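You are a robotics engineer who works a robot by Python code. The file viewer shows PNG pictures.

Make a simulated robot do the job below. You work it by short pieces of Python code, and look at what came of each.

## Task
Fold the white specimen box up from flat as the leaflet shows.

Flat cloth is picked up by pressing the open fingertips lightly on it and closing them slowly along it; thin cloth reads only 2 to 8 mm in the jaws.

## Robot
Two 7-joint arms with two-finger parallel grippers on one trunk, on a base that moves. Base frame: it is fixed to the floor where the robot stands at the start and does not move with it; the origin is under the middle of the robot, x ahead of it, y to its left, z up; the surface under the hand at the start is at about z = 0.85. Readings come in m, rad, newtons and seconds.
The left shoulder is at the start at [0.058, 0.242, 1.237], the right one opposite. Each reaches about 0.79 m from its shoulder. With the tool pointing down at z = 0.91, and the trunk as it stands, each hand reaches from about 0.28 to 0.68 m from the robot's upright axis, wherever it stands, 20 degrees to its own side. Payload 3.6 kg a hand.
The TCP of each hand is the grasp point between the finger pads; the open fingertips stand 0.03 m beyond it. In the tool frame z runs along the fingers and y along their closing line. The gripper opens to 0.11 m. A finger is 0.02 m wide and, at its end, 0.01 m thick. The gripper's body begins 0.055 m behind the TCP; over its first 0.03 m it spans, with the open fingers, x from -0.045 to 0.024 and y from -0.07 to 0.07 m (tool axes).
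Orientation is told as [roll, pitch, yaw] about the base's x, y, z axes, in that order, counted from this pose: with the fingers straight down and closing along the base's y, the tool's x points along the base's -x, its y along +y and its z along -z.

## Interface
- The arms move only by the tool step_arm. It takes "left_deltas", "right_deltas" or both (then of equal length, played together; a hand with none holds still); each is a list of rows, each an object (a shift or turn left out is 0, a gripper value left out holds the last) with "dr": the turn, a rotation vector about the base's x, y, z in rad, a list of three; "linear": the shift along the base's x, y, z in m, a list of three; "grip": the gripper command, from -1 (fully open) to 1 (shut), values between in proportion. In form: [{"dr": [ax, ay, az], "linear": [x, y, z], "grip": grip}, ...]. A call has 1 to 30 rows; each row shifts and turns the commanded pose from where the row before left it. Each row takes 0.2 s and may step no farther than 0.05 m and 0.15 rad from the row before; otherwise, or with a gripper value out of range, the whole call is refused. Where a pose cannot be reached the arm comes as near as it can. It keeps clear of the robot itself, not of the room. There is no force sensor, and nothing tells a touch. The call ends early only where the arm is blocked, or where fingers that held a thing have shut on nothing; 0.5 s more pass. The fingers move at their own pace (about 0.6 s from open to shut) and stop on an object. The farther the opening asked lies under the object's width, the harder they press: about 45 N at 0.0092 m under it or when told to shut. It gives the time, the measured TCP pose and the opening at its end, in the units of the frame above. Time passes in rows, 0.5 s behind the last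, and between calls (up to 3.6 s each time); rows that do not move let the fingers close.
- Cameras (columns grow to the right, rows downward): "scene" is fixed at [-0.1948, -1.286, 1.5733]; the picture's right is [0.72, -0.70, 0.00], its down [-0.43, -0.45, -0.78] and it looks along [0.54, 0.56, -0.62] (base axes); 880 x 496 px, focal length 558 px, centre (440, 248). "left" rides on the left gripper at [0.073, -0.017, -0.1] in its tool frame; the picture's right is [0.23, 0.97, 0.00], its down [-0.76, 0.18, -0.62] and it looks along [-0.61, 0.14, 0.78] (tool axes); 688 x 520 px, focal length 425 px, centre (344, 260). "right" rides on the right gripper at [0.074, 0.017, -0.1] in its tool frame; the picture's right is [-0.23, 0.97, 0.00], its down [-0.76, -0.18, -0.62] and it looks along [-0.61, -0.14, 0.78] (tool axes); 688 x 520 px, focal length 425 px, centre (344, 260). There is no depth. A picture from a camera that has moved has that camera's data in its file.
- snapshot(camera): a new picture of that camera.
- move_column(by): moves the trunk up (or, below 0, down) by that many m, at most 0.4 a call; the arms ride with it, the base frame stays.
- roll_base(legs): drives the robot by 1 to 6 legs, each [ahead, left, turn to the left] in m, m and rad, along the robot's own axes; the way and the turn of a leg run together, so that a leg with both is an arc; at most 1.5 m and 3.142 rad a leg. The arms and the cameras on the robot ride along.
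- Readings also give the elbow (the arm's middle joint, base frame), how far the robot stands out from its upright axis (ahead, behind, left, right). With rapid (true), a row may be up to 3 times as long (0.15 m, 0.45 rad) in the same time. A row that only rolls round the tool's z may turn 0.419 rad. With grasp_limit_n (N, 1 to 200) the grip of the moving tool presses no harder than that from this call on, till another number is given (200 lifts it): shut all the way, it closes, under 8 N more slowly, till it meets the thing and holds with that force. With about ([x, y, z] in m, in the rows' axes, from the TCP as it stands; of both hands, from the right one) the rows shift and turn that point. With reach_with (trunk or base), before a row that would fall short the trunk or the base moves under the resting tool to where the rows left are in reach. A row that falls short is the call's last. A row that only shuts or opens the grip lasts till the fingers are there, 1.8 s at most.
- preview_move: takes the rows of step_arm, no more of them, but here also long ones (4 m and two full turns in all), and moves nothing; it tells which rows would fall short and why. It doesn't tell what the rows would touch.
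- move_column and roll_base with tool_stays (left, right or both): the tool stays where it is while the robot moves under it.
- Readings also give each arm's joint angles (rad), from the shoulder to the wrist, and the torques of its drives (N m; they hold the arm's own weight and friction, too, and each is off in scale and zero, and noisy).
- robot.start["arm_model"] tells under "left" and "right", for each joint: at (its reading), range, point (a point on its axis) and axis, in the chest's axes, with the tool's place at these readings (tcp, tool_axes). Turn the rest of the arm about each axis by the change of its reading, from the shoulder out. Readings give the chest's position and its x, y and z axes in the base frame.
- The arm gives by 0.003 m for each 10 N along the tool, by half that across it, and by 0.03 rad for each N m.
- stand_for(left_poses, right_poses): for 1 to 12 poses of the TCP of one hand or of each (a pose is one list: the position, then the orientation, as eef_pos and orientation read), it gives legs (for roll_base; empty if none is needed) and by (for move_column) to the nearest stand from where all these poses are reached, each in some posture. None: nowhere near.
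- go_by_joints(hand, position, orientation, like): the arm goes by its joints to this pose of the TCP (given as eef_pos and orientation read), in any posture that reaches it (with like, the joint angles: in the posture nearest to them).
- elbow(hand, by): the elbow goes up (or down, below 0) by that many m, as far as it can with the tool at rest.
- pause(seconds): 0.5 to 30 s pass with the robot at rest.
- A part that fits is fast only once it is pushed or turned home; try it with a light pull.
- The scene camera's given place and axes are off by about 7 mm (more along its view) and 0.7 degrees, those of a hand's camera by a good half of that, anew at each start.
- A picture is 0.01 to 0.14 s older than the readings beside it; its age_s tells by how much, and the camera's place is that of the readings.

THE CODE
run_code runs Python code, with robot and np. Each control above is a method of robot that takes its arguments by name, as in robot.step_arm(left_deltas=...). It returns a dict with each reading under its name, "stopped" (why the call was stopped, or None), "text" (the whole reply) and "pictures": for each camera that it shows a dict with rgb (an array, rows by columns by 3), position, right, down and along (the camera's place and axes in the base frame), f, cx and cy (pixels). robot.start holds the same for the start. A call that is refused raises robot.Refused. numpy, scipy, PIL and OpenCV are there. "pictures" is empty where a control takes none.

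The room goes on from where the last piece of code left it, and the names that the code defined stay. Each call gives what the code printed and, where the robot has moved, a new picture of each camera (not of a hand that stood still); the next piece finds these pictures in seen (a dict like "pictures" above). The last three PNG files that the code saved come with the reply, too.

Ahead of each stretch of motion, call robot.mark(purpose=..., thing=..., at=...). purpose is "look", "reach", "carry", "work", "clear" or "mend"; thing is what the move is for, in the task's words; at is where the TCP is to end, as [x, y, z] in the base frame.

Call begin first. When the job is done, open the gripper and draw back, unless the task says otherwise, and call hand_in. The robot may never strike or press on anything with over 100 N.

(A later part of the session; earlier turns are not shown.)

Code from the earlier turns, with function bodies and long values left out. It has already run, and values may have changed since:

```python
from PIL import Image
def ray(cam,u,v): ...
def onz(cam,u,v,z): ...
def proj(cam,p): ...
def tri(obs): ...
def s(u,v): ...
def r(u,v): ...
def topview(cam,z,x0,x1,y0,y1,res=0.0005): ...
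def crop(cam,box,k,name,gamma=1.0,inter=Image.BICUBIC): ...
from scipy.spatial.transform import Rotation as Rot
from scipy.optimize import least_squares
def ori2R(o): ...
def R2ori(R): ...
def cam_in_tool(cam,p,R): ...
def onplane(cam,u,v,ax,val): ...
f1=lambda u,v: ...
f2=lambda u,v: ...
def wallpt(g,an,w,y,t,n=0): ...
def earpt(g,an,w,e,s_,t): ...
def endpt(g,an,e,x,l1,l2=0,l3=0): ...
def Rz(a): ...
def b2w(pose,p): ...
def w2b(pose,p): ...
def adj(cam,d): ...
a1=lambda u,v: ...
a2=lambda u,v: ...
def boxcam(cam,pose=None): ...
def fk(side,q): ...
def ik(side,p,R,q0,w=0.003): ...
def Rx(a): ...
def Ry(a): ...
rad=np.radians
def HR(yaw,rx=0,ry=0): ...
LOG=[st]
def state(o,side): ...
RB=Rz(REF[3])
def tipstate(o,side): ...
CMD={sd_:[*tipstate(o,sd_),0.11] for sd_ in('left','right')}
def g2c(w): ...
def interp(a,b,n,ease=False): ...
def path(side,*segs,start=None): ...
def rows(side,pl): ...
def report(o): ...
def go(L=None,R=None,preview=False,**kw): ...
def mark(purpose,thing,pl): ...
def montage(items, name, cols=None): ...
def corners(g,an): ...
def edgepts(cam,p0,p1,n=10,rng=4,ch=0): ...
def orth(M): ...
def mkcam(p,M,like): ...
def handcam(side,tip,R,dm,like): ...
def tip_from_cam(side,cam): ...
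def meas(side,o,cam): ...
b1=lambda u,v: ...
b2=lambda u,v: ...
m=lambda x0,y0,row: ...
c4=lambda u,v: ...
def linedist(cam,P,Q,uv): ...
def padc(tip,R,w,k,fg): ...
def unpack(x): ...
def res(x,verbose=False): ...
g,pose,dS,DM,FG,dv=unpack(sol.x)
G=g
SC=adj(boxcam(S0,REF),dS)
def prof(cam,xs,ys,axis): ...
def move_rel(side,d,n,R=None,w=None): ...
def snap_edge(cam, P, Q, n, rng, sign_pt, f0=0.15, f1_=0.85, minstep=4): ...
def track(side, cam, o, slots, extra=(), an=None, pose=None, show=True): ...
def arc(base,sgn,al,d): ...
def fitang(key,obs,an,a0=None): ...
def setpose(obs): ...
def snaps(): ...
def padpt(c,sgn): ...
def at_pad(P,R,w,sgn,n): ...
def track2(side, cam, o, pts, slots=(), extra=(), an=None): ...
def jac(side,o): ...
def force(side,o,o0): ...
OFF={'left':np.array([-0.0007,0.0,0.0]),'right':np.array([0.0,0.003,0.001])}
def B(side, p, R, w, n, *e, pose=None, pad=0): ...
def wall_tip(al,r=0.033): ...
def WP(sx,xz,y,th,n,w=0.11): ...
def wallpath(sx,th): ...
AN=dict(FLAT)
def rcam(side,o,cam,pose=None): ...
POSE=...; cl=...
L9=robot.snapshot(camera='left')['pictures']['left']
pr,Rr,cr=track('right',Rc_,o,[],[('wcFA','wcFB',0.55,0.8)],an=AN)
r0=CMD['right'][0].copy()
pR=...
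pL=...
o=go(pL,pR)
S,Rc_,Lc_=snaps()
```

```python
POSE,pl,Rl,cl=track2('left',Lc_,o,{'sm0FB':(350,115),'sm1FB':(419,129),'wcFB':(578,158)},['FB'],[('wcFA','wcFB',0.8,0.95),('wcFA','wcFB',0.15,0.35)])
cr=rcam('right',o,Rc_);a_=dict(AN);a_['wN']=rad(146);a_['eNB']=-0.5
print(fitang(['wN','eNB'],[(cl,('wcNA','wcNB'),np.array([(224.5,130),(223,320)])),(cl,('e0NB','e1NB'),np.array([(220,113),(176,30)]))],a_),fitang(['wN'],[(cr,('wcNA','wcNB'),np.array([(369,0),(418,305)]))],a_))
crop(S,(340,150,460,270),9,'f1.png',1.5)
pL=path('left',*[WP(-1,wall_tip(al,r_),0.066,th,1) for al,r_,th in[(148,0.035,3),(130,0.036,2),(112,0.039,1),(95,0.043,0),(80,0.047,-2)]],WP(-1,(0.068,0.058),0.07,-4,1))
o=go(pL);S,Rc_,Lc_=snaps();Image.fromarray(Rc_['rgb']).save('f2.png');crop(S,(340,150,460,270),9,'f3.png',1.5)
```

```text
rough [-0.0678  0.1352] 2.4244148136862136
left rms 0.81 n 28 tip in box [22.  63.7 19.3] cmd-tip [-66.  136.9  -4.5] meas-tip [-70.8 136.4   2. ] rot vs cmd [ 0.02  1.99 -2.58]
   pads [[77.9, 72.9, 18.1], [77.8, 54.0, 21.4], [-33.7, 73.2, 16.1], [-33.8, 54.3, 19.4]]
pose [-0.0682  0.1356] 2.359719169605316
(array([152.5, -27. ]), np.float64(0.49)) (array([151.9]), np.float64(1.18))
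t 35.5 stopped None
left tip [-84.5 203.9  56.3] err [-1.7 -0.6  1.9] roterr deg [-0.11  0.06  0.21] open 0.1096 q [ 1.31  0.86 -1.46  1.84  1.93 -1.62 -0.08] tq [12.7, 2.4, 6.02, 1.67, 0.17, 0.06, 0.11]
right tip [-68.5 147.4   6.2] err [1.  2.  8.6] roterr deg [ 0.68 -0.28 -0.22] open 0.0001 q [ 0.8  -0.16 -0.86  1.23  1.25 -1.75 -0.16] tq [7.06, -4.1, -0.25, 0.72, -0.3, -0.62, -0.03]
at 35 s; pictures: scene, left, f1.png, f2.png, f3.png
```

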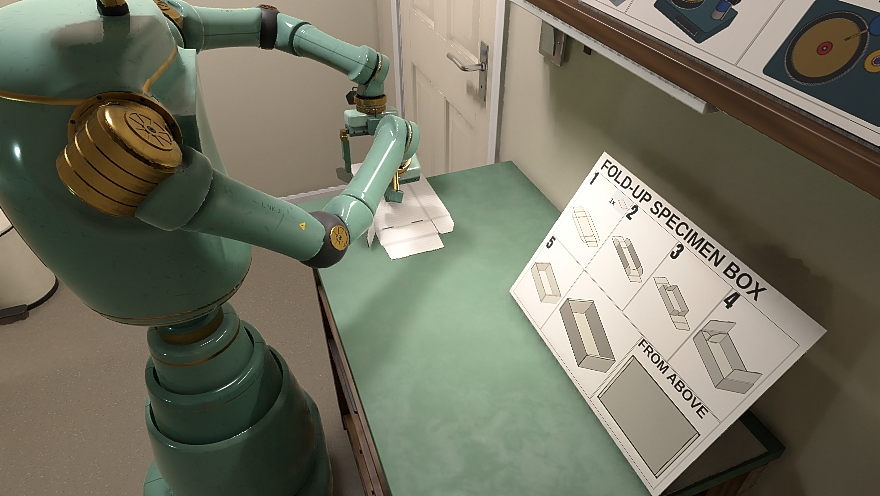

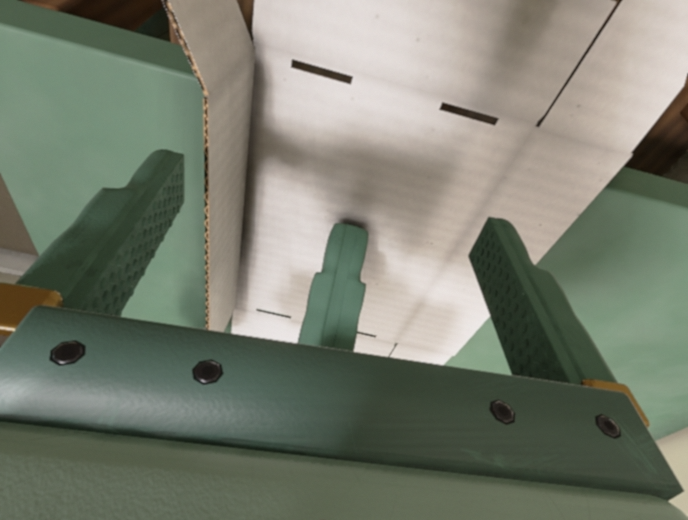

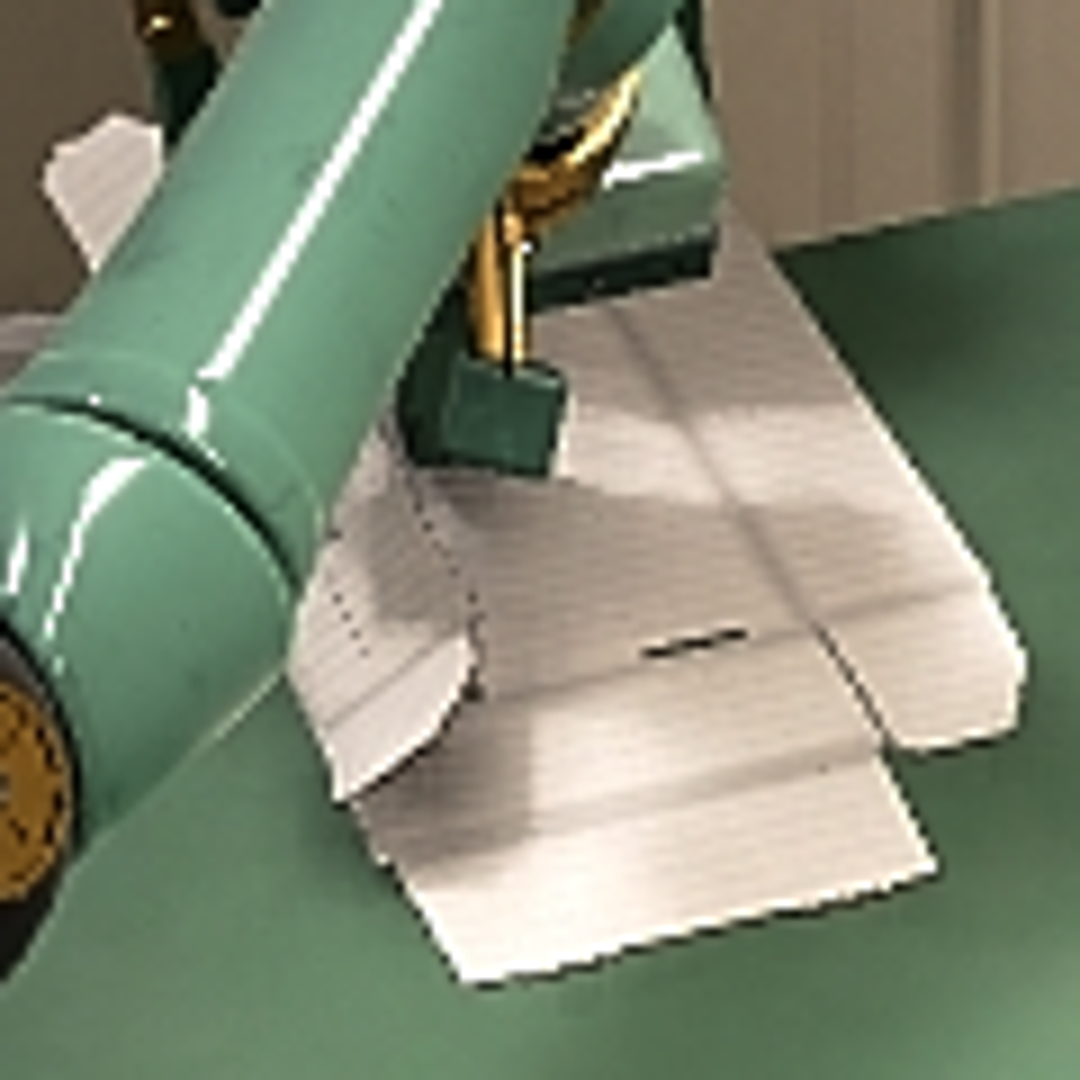

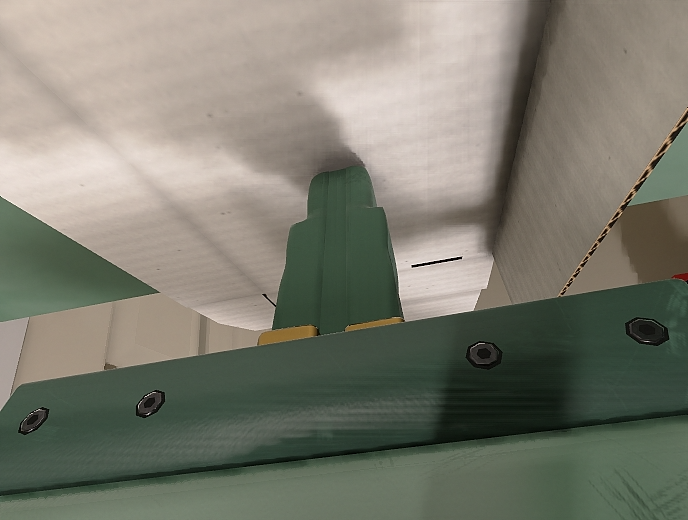

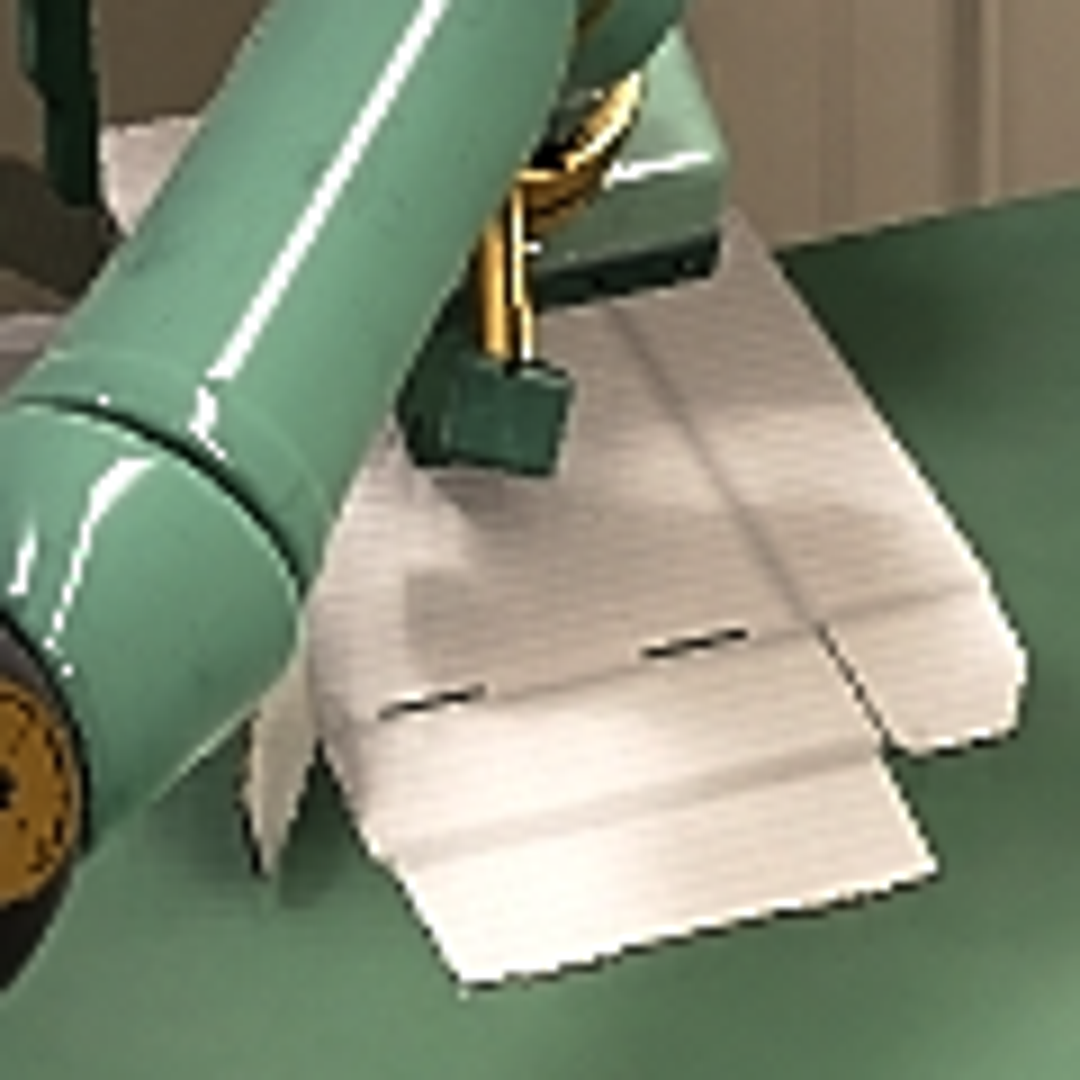

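```python
POSE,pl,Rl,cl=track2('left',Lc_,o,{'sm1NB':(292,63),'sm1FB':(497,121)},['NB','FB'],[('wcFA','wcFB',0.8,0.95),('wcFA','wcFB',0.1,0.25)])
cr=rcam('right',o,Rc_);a_=dict(AN);a_['wN']=rad(88);a_['eNB']=-0.3;a_['eNA']=-0.3
def scam(): return cam_in_tool(SC,POSE[:3],Rz(POSE[3]))
q9=lambda u,v:np.array((340+u/9,150+v/9))
print(fitang(['wN','eNB'],[(cl,('wcNA','wcNB'),np.array([(208.5,110),(210,320)])),(cl,('e0NB','e1NB'),np.array([(206,85),(176,12)]))],a_),fitang(['wN'],[(cr,('wcNA','wcNB'),np.array([(686,108),(559,295)]))],a_))
C=corners(G,a_);print(proj(scam(),C['tipNA'])-q9(465,990),proj(scam(),C['tipFA'])-q9(938,868))
print(fitang(['eNA'],[(scam(),'e3NA',q9(268,878))],a_))
print('R in box',w2b(POSE,meas('right',o,Rc_)[0]),'edge',[onplane(cl,*uv,2,-0.0015) for uv in[(5,30),(190,78),(620,188),(685,202)]])
print([oo['t'] for oo in LOG])
```

```text
rough [-0.0682  0.1356] 2.2017073199642216
left rms 0.99 n 44 tip in box [-13.5  68.4  54.7] cmd-tip [-69.3 136.1  -0.3] meas-tip [-70.9 135.    1.6] rot vs cmd [-0.04  0.18 -1.91]
   pads [[41.9, 78.2, 48.4], [42.3, 59.3, 51.8], [-69.4, 77.3, 56.6], [-69.0, 58.4, 59.9]]
pose [-0.0684  0.1355] 2.1041724014307346
(array([ 86.4, -25.3]), np.float64(0.57)) (array([87.2]), np.float64(0.64))
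[ 0.0331 -0.3557] [0.356 0.478]
(array([-27.2]), np.float64(0.74))
R in box [-0.0002  0.012   0.005 ] edge [array([-0.1662,  0.0706, -0.0015]), array([-0.0883,  0.072 , -0.0015]), array([ 0.1163,  0.0763, -0.0015]), array([ 0.1492,  0.0783, -0.0015])]
[0.0, 3.0, 7.1, 8.4, 10.9, 12.6, 13.7, 14.9, 16.2, 19.7, 22.6, 25.5, 26.7, 28.8, 31.6, 35.5]
at 35 s; pictures: none, as the robot has not moved
```

```python
AN.update(wN=rad(87),eNA=rad(-26),eNB=rad(-25.5));POSE[3]=rad(2.3)
pL=path('left',WP(1,(0.116,0.010),0.0905,35,6)+(1,),*wallpath(1,35)[:5],WP(1,(0.0875,0.019),0.085,35,1,0.102),WP(1,wall_tip(55),0.08,35,1,0.092),WP(1,wall_tip(70),0.074,30,1,0.082),WP(1,wall_tip(85),0.07,24,1,0.072),WP(1,wall_tip(100,0.034),0.068,18,1,0.062),
        WP(1,wall_tip(116,0.035),0.067,13,1,0.052),WP(1,wall_tip(132,0.035),0.067,9,1,0.052),WP(1,wall_tip(146,0.035),0.067,6,1,0.052))
go(pL,preview=True);ofree=o
mark('work','white specimen box: far long wall',pL)
o=go(pL);S,Rc_,Lc_=snaps();print(force('left',o,ofree));Image.fromarray(Rc_['rgb']).save('f2.png');crop(S,(340,150,460,270),7,'f3.png',1.5)
```

```text
left hand would fall short: row 6 (row 6: the arm is stretched; short by 0.006 m and 0.035 rad; another posture of the arm reaches the last pose; with reach_with the robot looks for a place from which the rows are in reach)
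t 37.1 stopped None
left tip [ -5.5 226.9  44.1] err [57.2 24.7 20.4] roterr deg [-1.7  27.64 -0.05] open 0.1096 q [ 1.39  0.23 -1.53  0.4   2.66 -2.32 -0.45] tq [18.02, 1.43, 1.98, 0.82, 0.2, -0.03, 0.13]
right tip [-68.5 147.4   6.2] err [0.9 2.1 8.6] roterr deg [ 0.68 -0.28 -0.22] open 0.0001 q [ 0.8  -0.16 -0.86  1.23  1.25 -1.75 -0.16] tq [7.23, -3.76, -0.32, 1.0, -0.05, -0.52, -0.01]
[-2.6 -2.3 -3.8]
at 37 s; pictures: scene, left, f2.png, f3.png
```

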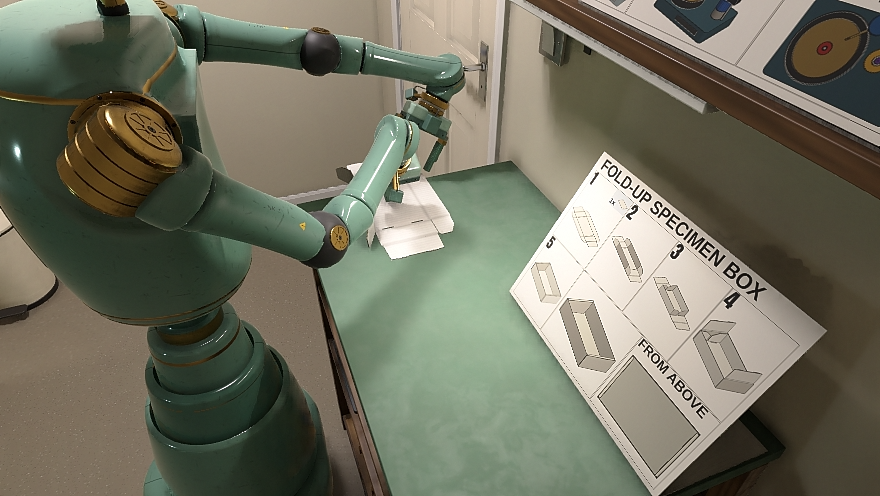

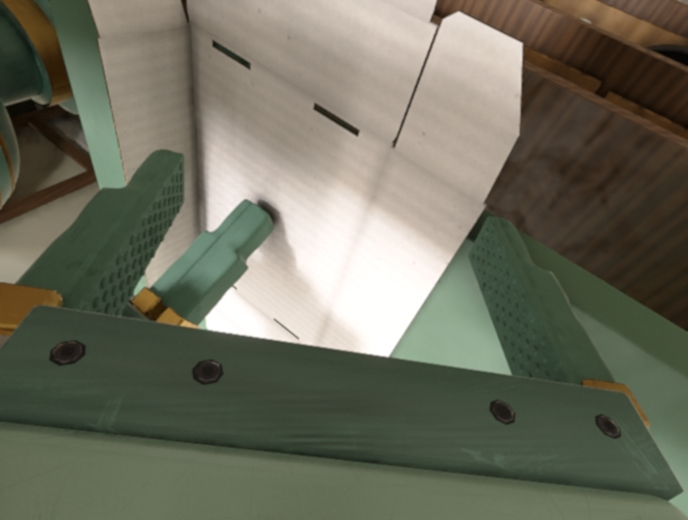

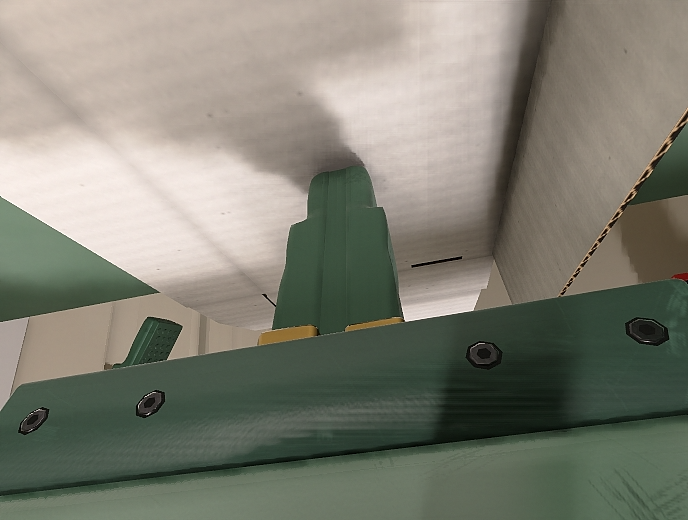

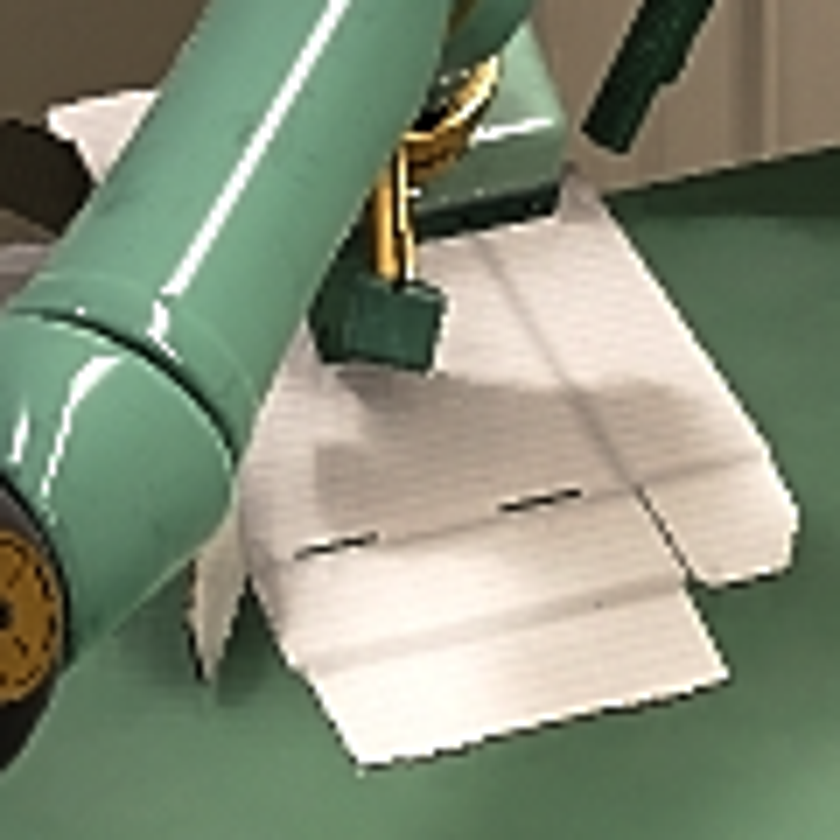

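```python
print(o['text'])
CMD['left']=list(pL[5]);report(o)
POSE2,pl,Rl,cl=track2('left',Lc_,o,{'sm1NB':(213,44),'sm1FB':(358,133)},['NB','FB'],[('wcFA','wcFB',0.2,0.9)],an=AN)
print('edge',[onplane(cl,*uv,2,-0.0015) for uv in[(580,322),(685,387)]])
pm,Rm=meas('left',o,Lc_);print(pm,b2w(POSE,pl))
_go=go
def go(L=None,R=None,preview=False,**kw):
    if preview: return _go(L,R,True)
    import io,contextlib
    with contextlib.redirect_stdout(io.StringIO()): t=_go(L,R,True)['text']
    if 'every row is in reach' not in t: raise RuntimeError(t)
    return _go(L,R,**kw)
print(robot.preview_move(left_deltas=[{'linear':[0,0,0]}])['text'])
for dx in(0.001,0.002,0.004,0.006,0.008): print(dx,robot.preview_move(left_deltas=[{'linear':list(RB@[dx,0,0])}])['text'])
```

```text
t: 37.1
left_eef_pos: [0.5647, -0.3896, 0.9183]
left_orientation: [-0.596, -0.155, -1.87]
left_opening: 0.1096
left_joint angles: [1.393, 0.234, -1.532, 0.403, 2.655, -2.323, -0.447]
left_joint torques: [18.02, 1.43, 1.98, 0.82, 0.2, -0.03, 0.13]
left_elbow: [0.429, -0.2598, 1.1499]
left hand out of reach, approached as far as the arm can: row 6 (row 6: the arm is stretched; short by 0.005 m and 0.017 rad)
right_eef_pos: [0.4514, -0.4454, 0.8829]
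right_orientation: [-0.006, -0.448, 1.173]
right_opening: 0.0001
right_joint angles: [0.799, -0.164, -0.864, 1.229, 1.253, -1.749, -0.157]
right_joint torques: [7.23, -3.76, -0.32, 1.0, -0.05, -0.52, -0.01]
right_elbow: [0.156, -0.6365, 1.0138]
left joints allow a turn about the tool's z of: [2.618, -3.491]
trunk travel left (down, up): [-0.352, 0.411]
robot x, y, heading: [-0.0146, -0.3685, -0.438]
stands out: [0.693, 0.307, 0.351, 0.304]
chest position: [0.0195, -0.3859, 1.2384]
chest axes: [[0.9009, -0.4214, -0.1043], [0.4237, 0.9058, 0.0004], [0.0944, -0.0445, 0.9945]]
t 37.1 stopped None
left tip [ -5.5 226.9  44.1] err [-5.7 -1.4  2.4] roterr deg [-0.52 -1.34  0.09] open 0.1096 q [ 1.39  0.23 -1.53  0.4   2.66 -2.32 -0.45] tq [18.02, 1.43, 1.98, 0.82, 0.2, -0.03, 0.13]
right tip [-68.5 147.4   6.2] err [0.9 2.1 8.6] roterr deg [ 0.68 -0.28 -0.22] open 0.0001 q [ 0.8  -0.16 -0.86  1.23  1.25 -1.75 -0.16] tq [7.23, -3.76, -0.32, 1.0, -0.05, -0.52, -0.01]
rough [-0.0678  0.1364] 2.339610806084331
left rms 0.99 n 37 tip in box [66.6 87.6 42.7] cmd-tip [-66.3 140.7  -0.9] meas-tip [-71.2 139.    1.3] rot vs cmd [-0.52 -1.36 -1.93]
   pads [[111.8, 97.0, 9.9], [113.8, 78.1, 12.8], [18.8, 97.0, 71.7], [20.8, 78.1, 74.7]]
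pose [-0.0681  0.1367] 2.0279737330222245
edge [array([ 0.1655,  0.069 , -0.0015]), array([ 0.2082,  0.0703, -0.0015])]
[-0.0046  0.2267  0.044 ] [-0.0054  0.2258  0.0438]
every row is in reach
0.001 every row is in reach
0.002 every row is in reach
0.004 every row is in reach
0.006 every row is in reach
0.008 left hand would fall short: row 1 (row 1: the arm is stretched; short by 0.005 m and 0.0 rad; the last pose is in reach with the trunk moved by -0.1 m; with reach_with the robot looks for a place from which the rows are in reach)
at 37 s; pictures: scene
```

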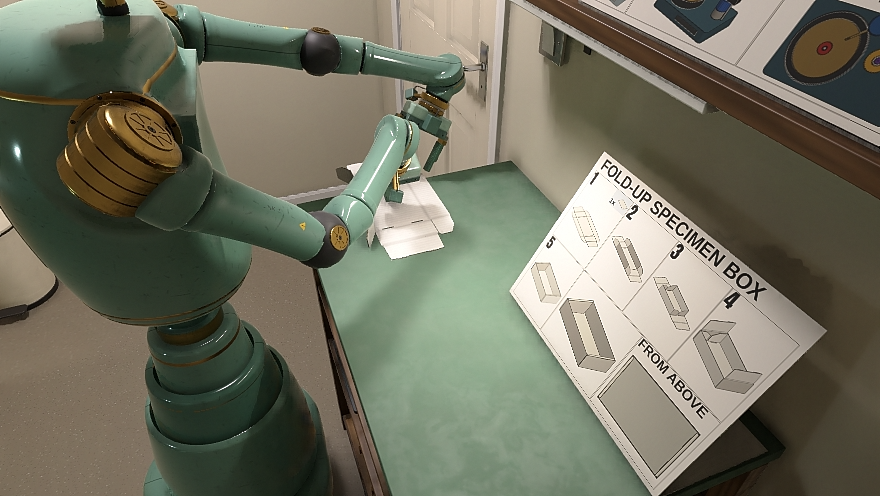

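```python
POSE=np.array([-0.0682,0.136,0.0011,rad(2.2)])
CMD['left']=[(pm+b2w(POSE,pl))/2-OFF['left'],Rm,0.11]
th=30.5
pL=path('left',WP(1,(0.113,0.001),0.0895,31.5,1),WP(1,(0.109,-0.009),0.090,th,1),WP(1,(0.1008,-0.012),0.090,th,1),WP(1,(0.0998,-0.004),0.090,th,1),WP(1,(0.0978,0.004),0.090,th,1),WP(1,(0.094,0.011),0.089,th,1),
        WP(1,(0.0885,0.019),0.085,th,1,0.102),WP(1,wall_tip(55),0.08,th,1,0.092),WP(1,wall_tip(70),0.074,28,1,0.082),WP(1,wall_tip(85),0.07,23,1,0.072),WP(1,wall_tip(100,0.034),0.068,18,1,0.062),
        WP(1,wall_tip(116,0.035),0.067,13,1,0.052),WP(1,wall_tip(132,0.035),0.067,9,1,0.052),WP(1,wall_tip(145,0.035),0.067,6,1,0.052))
mark('work','white specimen box: far long wall',pL)
o=go(pL);S,Rc_,Lc_=snaps();print(force('left',o,ofree));Image.fromarray(Rc_['rgb']).save('f2.png');crop(S,(340,150,460,270),7,'f3.png',1.5)
```

```text
t 40.3 stopped None
left tip [-62.1 202.8  25.8] err [-0.2  0.   1.6] roterr deg [ 0.4  -0.33  0.32] open 0.0532 q [ 1.26  0.78 -1.46  1.67  1.92 -1.61 -0.18] tq [9.94, 2.75, 4.18, 3.03, 1.07, -0.12, 0.14]
right tip [-69.3 147.9   6.2] err [0.2 2.5 8.6] roterr deg [ 0.84 -0.02 -0.16] open 0.0001 q [ 0.8  -0.16 -0.86  1.23  1.26 -1.75 -0.16] tq [8.18, -3.05, 0.3, 0.44, -0.76, -0.82, -0.02]
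[5.9 0.2 1. ]
at 40 s; pictures: scene, left, f2.png, f3.png
```

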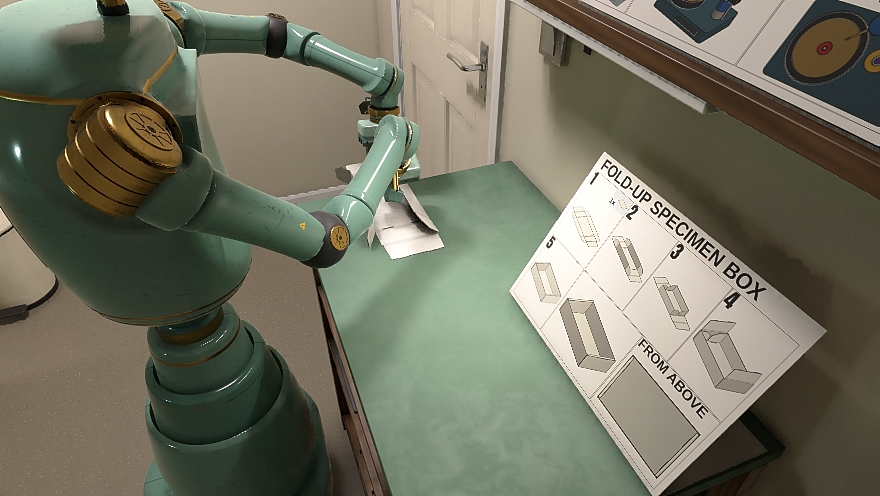

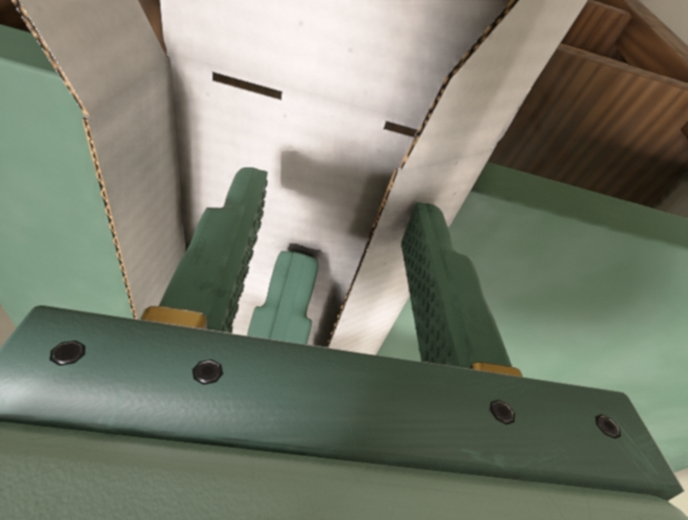

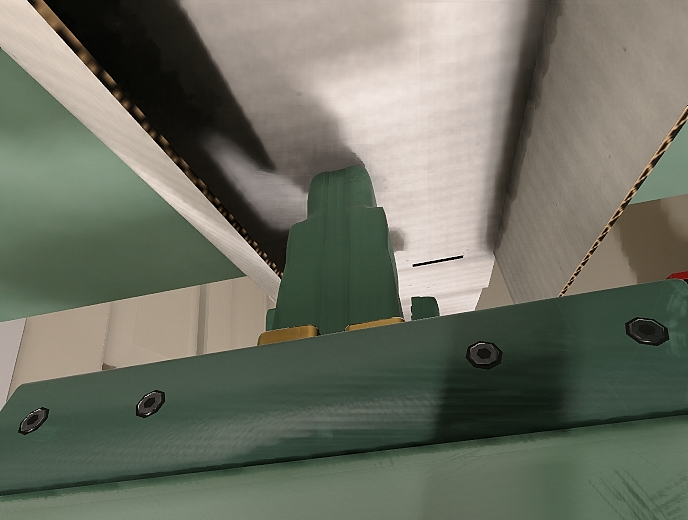

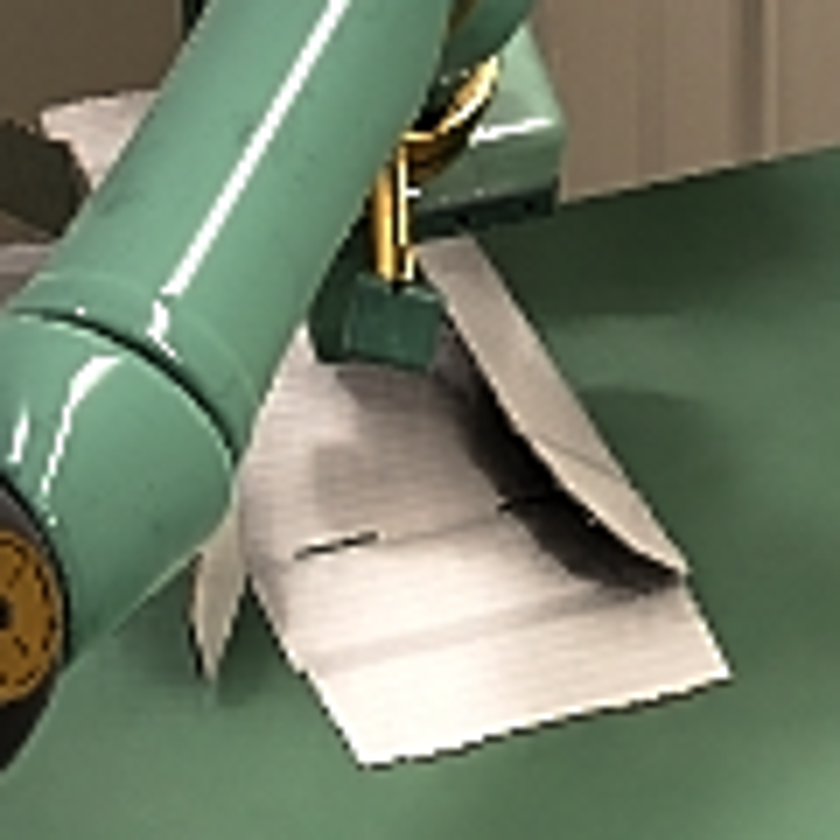

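```python
a_=dict(AN);a_['wF']=rad(140)
P_,pl,Rl,cl=track2('left',Lc_,o,{'sm1NB':(213,76),'sm0NB':(282,95),'sm0FB':(385,125)},['NB'],an=a_)
cr=rcam('right',o,Rc_)
print(fitang(['wF'],[(cl,('wcFA','wcFB'),np.array([(394,172),(327,343)]))],a_),fitang(['wF'],[(cr,('wcFA','wcFB'),np.array([(67,0),(282,270)]))],a_))
```

```text
rough [-0.0695  0.1371] 2.412203350478236
left rms 0.85 n 16 tip in box [11.4 68.6 27.6] cmd-tip [-73.3 134.2  -3.4] meas-tip [-73.1 135.9  -1.5] rot vs cmd [ 0.33 -0.36 -2.21]
   pads [[38.7, 78.0, 22.8], [39.0, 59.1, 26.0], [-16.3, 77.9, 28.2], [-16.0, 59.0, 31.5]]
pose [-0.0701  0.1355] 2.4707745920234863
(array([139.6]), np.float64(0.55)) (array([144.2]), np.float64(2.58))
at 40 s; pictures: none, as the robot has not moved
```

```python
POSE=np.array([-0.0688,0.1357,0.0011,rad(2.4)])
pL=path('left',WP(1,wall_tip(150,0.035),0.067,6,1,0.052),WP(1,wall_tip(150,0.035),0.067,6,2,0.052),*[WP(1,wall_tip(al,0.036),y,th,1,0.052) for al,y,th in[(130,0.067,6),(110,0.068,6),(92,0.071,6)]],WP(1,(0.074,0.034),0.085,6,1,0.052),WP(1,(0.076,0.028),0.112,4,1,0.052),WP(1,(0.074,0.022),0.136,3,1,0.052))
o=go(pL);S,Rc_,Lc_=snaps();Image.fromarray(Rc_['rgb']).save('f2.png');crop(S,(340,150,460,270),7,'f3.png',1.5)
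```

```text
t 42.9 stopped None
left tip [-27.2 273.4  21.8] err [-2.1  0.3 -1.8] roterr deg [0.13 0.05 0.29] open 0.0521 q [ 1.23  0.86 -1.39  1.52  1.93 -1.59 -0.42] tq [13.2, 3.71, 6.51, 1.86, 0.09, 0.17, 0.1]
right tip [-70.1 148.4   5.8] err [-0.7  3.1  8.2] roterr deg [ 0.73 -0.02 -0.1 ] open 0.0001 q [ 0.8  -0.16 -0.86  1.23  1.25 -1.75 -0.16] tq [7.89, -3.38, 0.26, 0.32, -0.76, -0.72, -0.09]
at 43 s; pictures: scene, left, f2.png, f3.png
```

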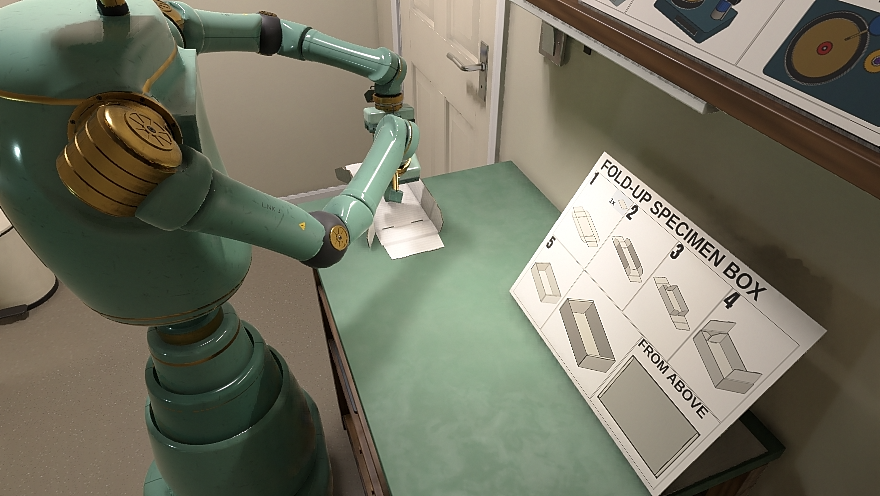

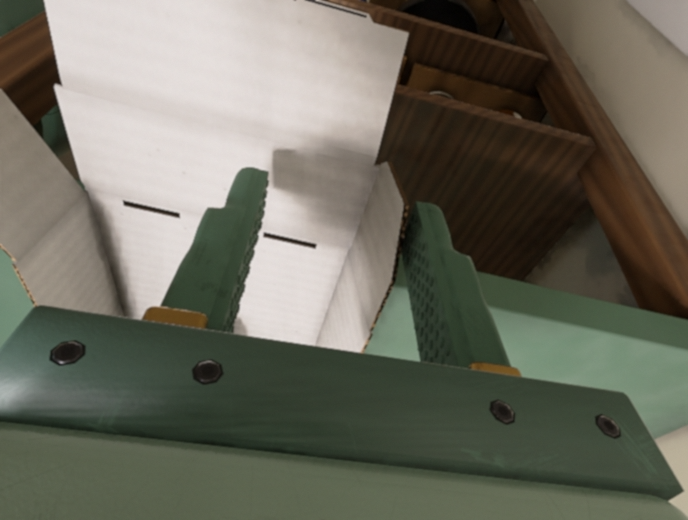

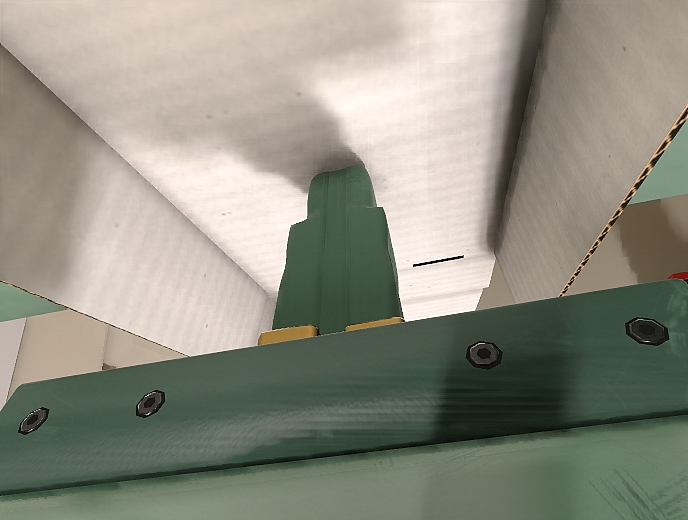

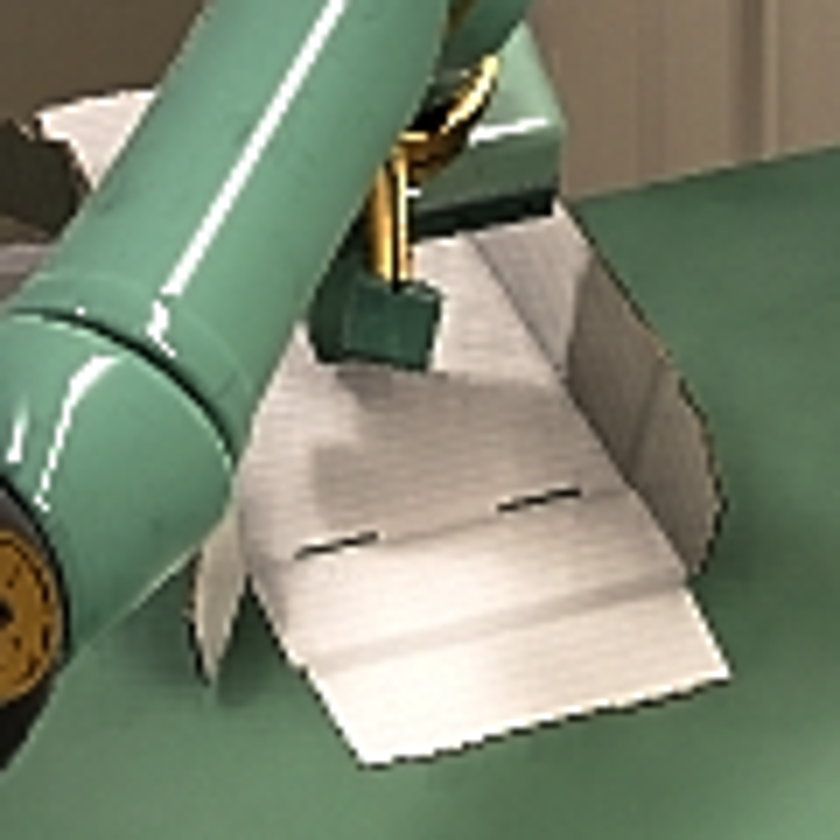

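```python
from PIL import ImageDraw
def edges_of():
    E=[('rootNA','rootNB'),('rootFA','rootFB'),('rootNA','rootFA'),('rootNB','rootFB'),('wcNA','wcNB'),('wcFA','wcFB')]
    for w in'NF':
        for e in'AB':
            k=w+e;E+=[(a+k,b+k) for a,b in[('w0','wc'),('e0','e1'),('e1','e2'),('e2','e3'),('e3','e4'),('e4','e5'),('root','oc'),('b0','b1'),('b1','tip'),('sm0','sm1')]]
    for e in'AB': E+=[(a+'N'+e,a+'F'+e) for a in('oc','b1','tip')]
    return E
def overlay(cam,an,box,k,name=None,gamma=1.0):
    a=(255*(cam['rgb']/255.)**gamma).astype(np.uint8);im=Image.fromarray(a).crop(box);im=im.resize((int(im.width*k),int(im.height*k)),Image.BICUBIC);d=ImageDraw.Draw(im);C=corners(G,an)
    for a_,b_ in edges_of():
        if min((C[a_]-cam['position'])@cam['along'],(C[b_]-cam['position'])@cam['along'])<0.01: continue
        d.line([tuple((proj(cam,C[x])-box[:2])*k) for x in(a_,b_)],fill=(255,0,0),width=1)
    if name: im.save(name)
    return im
def fitall(o,pics,obs,keys,an,tilt=False):
    # obs: {camera: [(corner or (corner,corner), uv)]}; fits the box pose and the named angles
    ms={s_:meas(s_,o,pics[s_]) for s_ in('left','right')};nk=len(keys)
    def build(x):
        a=dict(an);a.update(zip(keys,x[:nk]));r_=x[nk:];pose=POSE+r_[:4];Rb=Rz(pose[3])@Rot.from_rotvec([r_[4],r_[5],0]).as_matrix()
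        cs={'scene':dict(SC,rgb=pics['scene']['rgb'])};hs={}
        for i,s_ in enumerate(('left','right')):
            d=r_[6+6*i:12+6*i];p_,R_=ms[s_][0]+d[:3],Rot.from_rotvec(d[3:]).as_matrix()@ms[s_][1];cs[s_]=handcam(s_,p_,R_,DM[s_],pics[s_]);hs[s_]=(Rb.T@(p_-pose[:3]),Rb.T@R_)
        return a,pose,{k:cam_in_tool(c,pose[:3],Rb) for k,c in cs.items()},r_,hs
    def f(x):
        a,pose,cs,r_,_=build(x);C=corners(G,a);out=[]
        for cn,l in obs.items():
            for k,uv in l: out+=list((linedist(cs[cn],C[k[0]],C[k[1]],np.array(uv)) if isinstance(k,tuple) else proj(cs[cn],C[k])-uv)/(0.7 if cn=='scene' else 1.2))
        sg=[.02,.02,.02,.1,.1,.1] if tilt else[.02,.02,.0003,.1,.001,.001]
        return np.r_[out,r_[:6]/sg,r_[6:]/([.0007]*3+[.002]*3+[.0007]*3+[.002]*3),(x[:nk]-[an[k] for k in keys])/2]
    s_=least_squares(f,np.r_[[an[k] for k in keys],np.zeros(18)],x_scale=0.01);a,pose,cs,r_,hs=build(s_.x)
    print('fit',{k:round(float(np.degrees(a[k])),1) for k in keys},'pose',(pose[:3]*1000).round(1),np.degrees([pose[3],r_[4],r_[5]]).round(2),'res',s_.fun[:len(s_.fun)-18-nk].round(1))
    print('tips in box',{k:(v[0]*1000).round(1) for k,v in hs.items()})
    return a,pose,cs
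def pics(): return {'scene':S,'right':Rc_,'left':Lc_}
AN['wF']=rad(82)
AN,POSE,cs=fitall(o,pics(),{'left':[('sm1NB',(124,203.5)),('sm0NB',(180,215)),('sm0FB',(264,235)),('sm1FB',(316,246)),('tipFB',(409,32)),('ocNB',(53,84)),('e1NB',(14,258))],'right':[(('wcNA','wcNB'),[(686,105),(559,295)]),(('wcFA','wcFB'),[(3,280),(188,355)]),('sm1NB',(464,257)),('sm0NB',(414,265.5))]},['wN','wF','eNB','oB'],AN)
def EP(sx,be,n,w=0.052,s_=0.032,z=0.02,side='left',e=1):
    b_=rad(be)
    if be<=90: x=0.0615-s_*np.sin(b_)+0.0015*np.cos(b_);y=0.0939+s_*np.cos(b_)+0.0015*np.sin(b_)
    else:
        s2=s_-0.008;x=0.0615-s2*np.sin(b_)+0.0015*np.cos(b_)-0.008;y=0.0939+s2*np.cos(b_)+0.0015*np.sin(b_)
    return XP(sx,x,y+0.0095,z,n,w,side,e)
def XP(sx,x,y,z,n,w=0.052,side='left',e=1):
    return B(side,(sx*x,e*y,z),HR(-90*e,-10*e,0),w,n,pad=sx*e)
OFF['left']=np.array([-0.0016,0.0003,0.0])
pL=path('left',*[EP(1,be,1) for be in(5,28,50,72,92,112,125)],EP(1,125,1),XP(1,0.03,0.112,0.02,1),XP(1,0.028,0.135,0.028,1),XP(1,0.015,0.15,0.05,1))
mark('work','white specimen box: far left ear',pL)
o=go(pL);S,Rc_,Lc_=snaps();Image.fromarray(Rc_['rgb']).save('f2.png')
```

```text
fit {'wN': 65.2, 'wF': 67.7, 'eNB': 58.3, 'oB': 1.1} pose [-65.7 140.2   0.7] [ 4.01  0.09 -0.06] res [-0.8  1.   0.3  1.6  0.3 -0.2  1.9  0.2 -0.1 -3.8 -3.6  3.5  3.8 -3.2  3.   6.8 -0.4  0.7 -7.  -3.4 -6.1 -2.5]
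tips in box {'left': array([ 48.8, 133.4,  19.5]), 'right': array([-5.5,  6. , 10. ])}
t 45.5 stopped None
left tip [-87.8 292.1  50.5] err [-2.2  3.4 -0.2] roterr deg [0.14 0.12 0.29] open 0.0521 q [ 1.21  1.09 -1.38  1.88  1.87 -1.55 -0.28] tq [11.25, 3.83, 6.05, 1.56, 0.16, 0.03, 0.06]
right tip [-70.1 148.6   5.9] err [-0.7  3.2  8.3] roterr deg [ 0.78 -0.02 -0.04] open 0.0001 q [ 0.8  -0.16 -0.86  1.23  1.25 -1.75 -0.16] tq [7.61, -1.97, 0.23, 0.53, -0.74, -0.96, 0.01]
at 45 s; pictures: scene, left, f2.png
```

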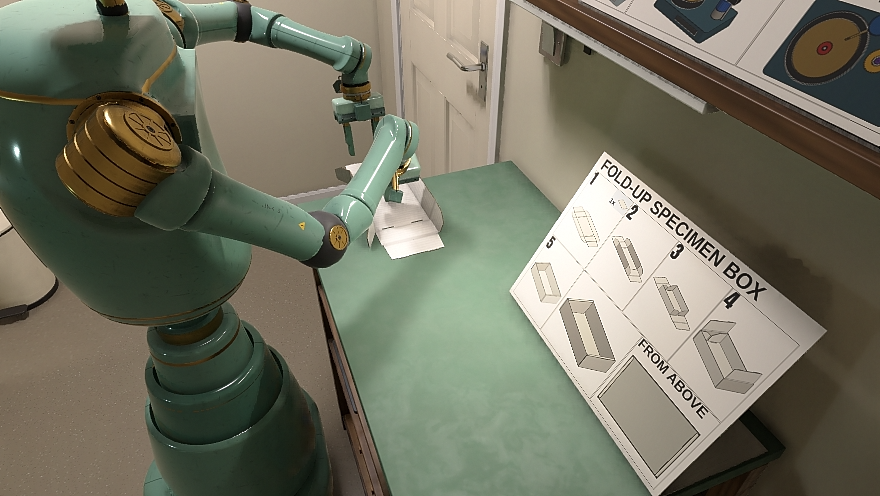

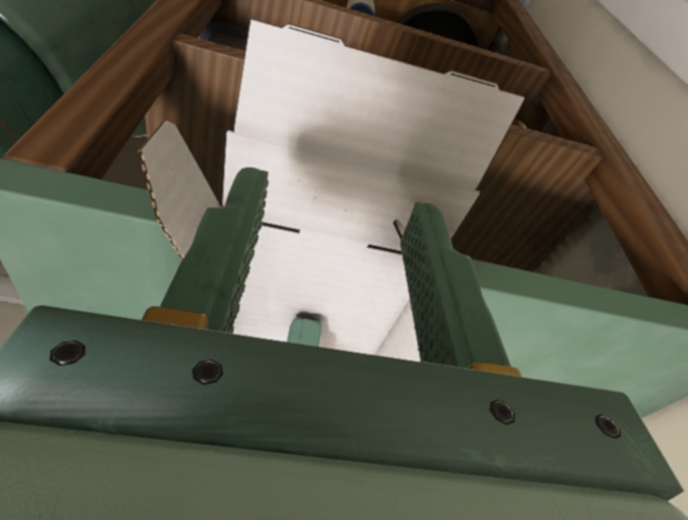

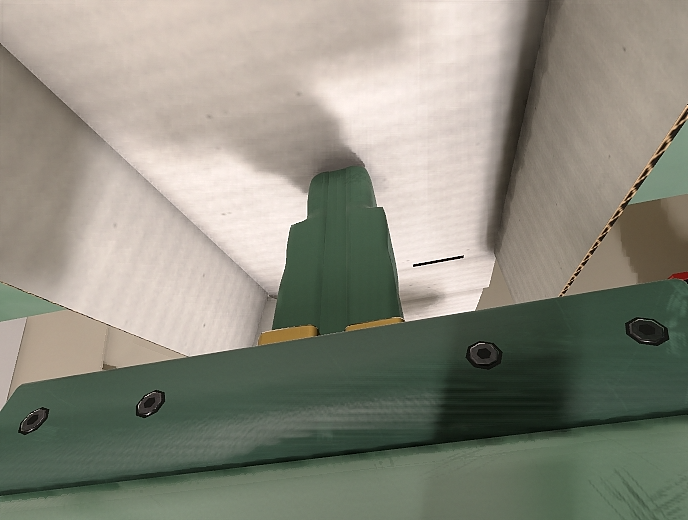

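```python
POSE=np.array([-0.0688,0.1357,0.0011,rad(2.4)]);AN.update(wN=rad(87),wF=rad(82),eNB=rad(-25),oB=0,eFB=rad(30))
a_,P_,cs=fitall(o,pics(),{'left':[('sm0NB',(299.5,231)),('sm0FB',(368,245.5)),('tipFB',(524,97)),('tipNB',(251,19)),('ocNB',(227,130)),('ocFB',(480,192)),('e2NB',(143,150))],'right':[(('wcNA','wcNB'),[(686,105),(559,295)]),(('wcFA','wcFB'),[(3,283),(188,356)]),('sm1NB',(464,257)),('sm0NB',(414,265.5))]},['wN','wF','eNB','oB'],AN)
overlay(cs['left'],a_,(120,0,540,370),3,'f1.png');crop(Lc_,(360,180,490,370),6,'f2.png',1.5);crop(Rc_,(200,260,300,350),10,'f3.png',2)
```

```text
fit {'wN': 86.9, 'wF': 76.2, 'eNB': -27.2, 'oB': -0.2} pose [-69.4 136.9   1.1] [ 2.65 -0.   -0.01] res [ 0.4 -0.3 -0.8 -0.6  0.9 -0.3 -0.9 -0.9  0.4  0.8 -0.5 -0.1  0.2  1.1  0.4 -0.2  0.4 -0.7 -0.4 -0.7 -0.9 -0.1]
tips in box {'left': array([-10.7, 155.8,  49.9]), 'right': array([-0.2, 11.3,  5.1])}
at 45 s; pictures: f1.png, f2.png, f3.png
```

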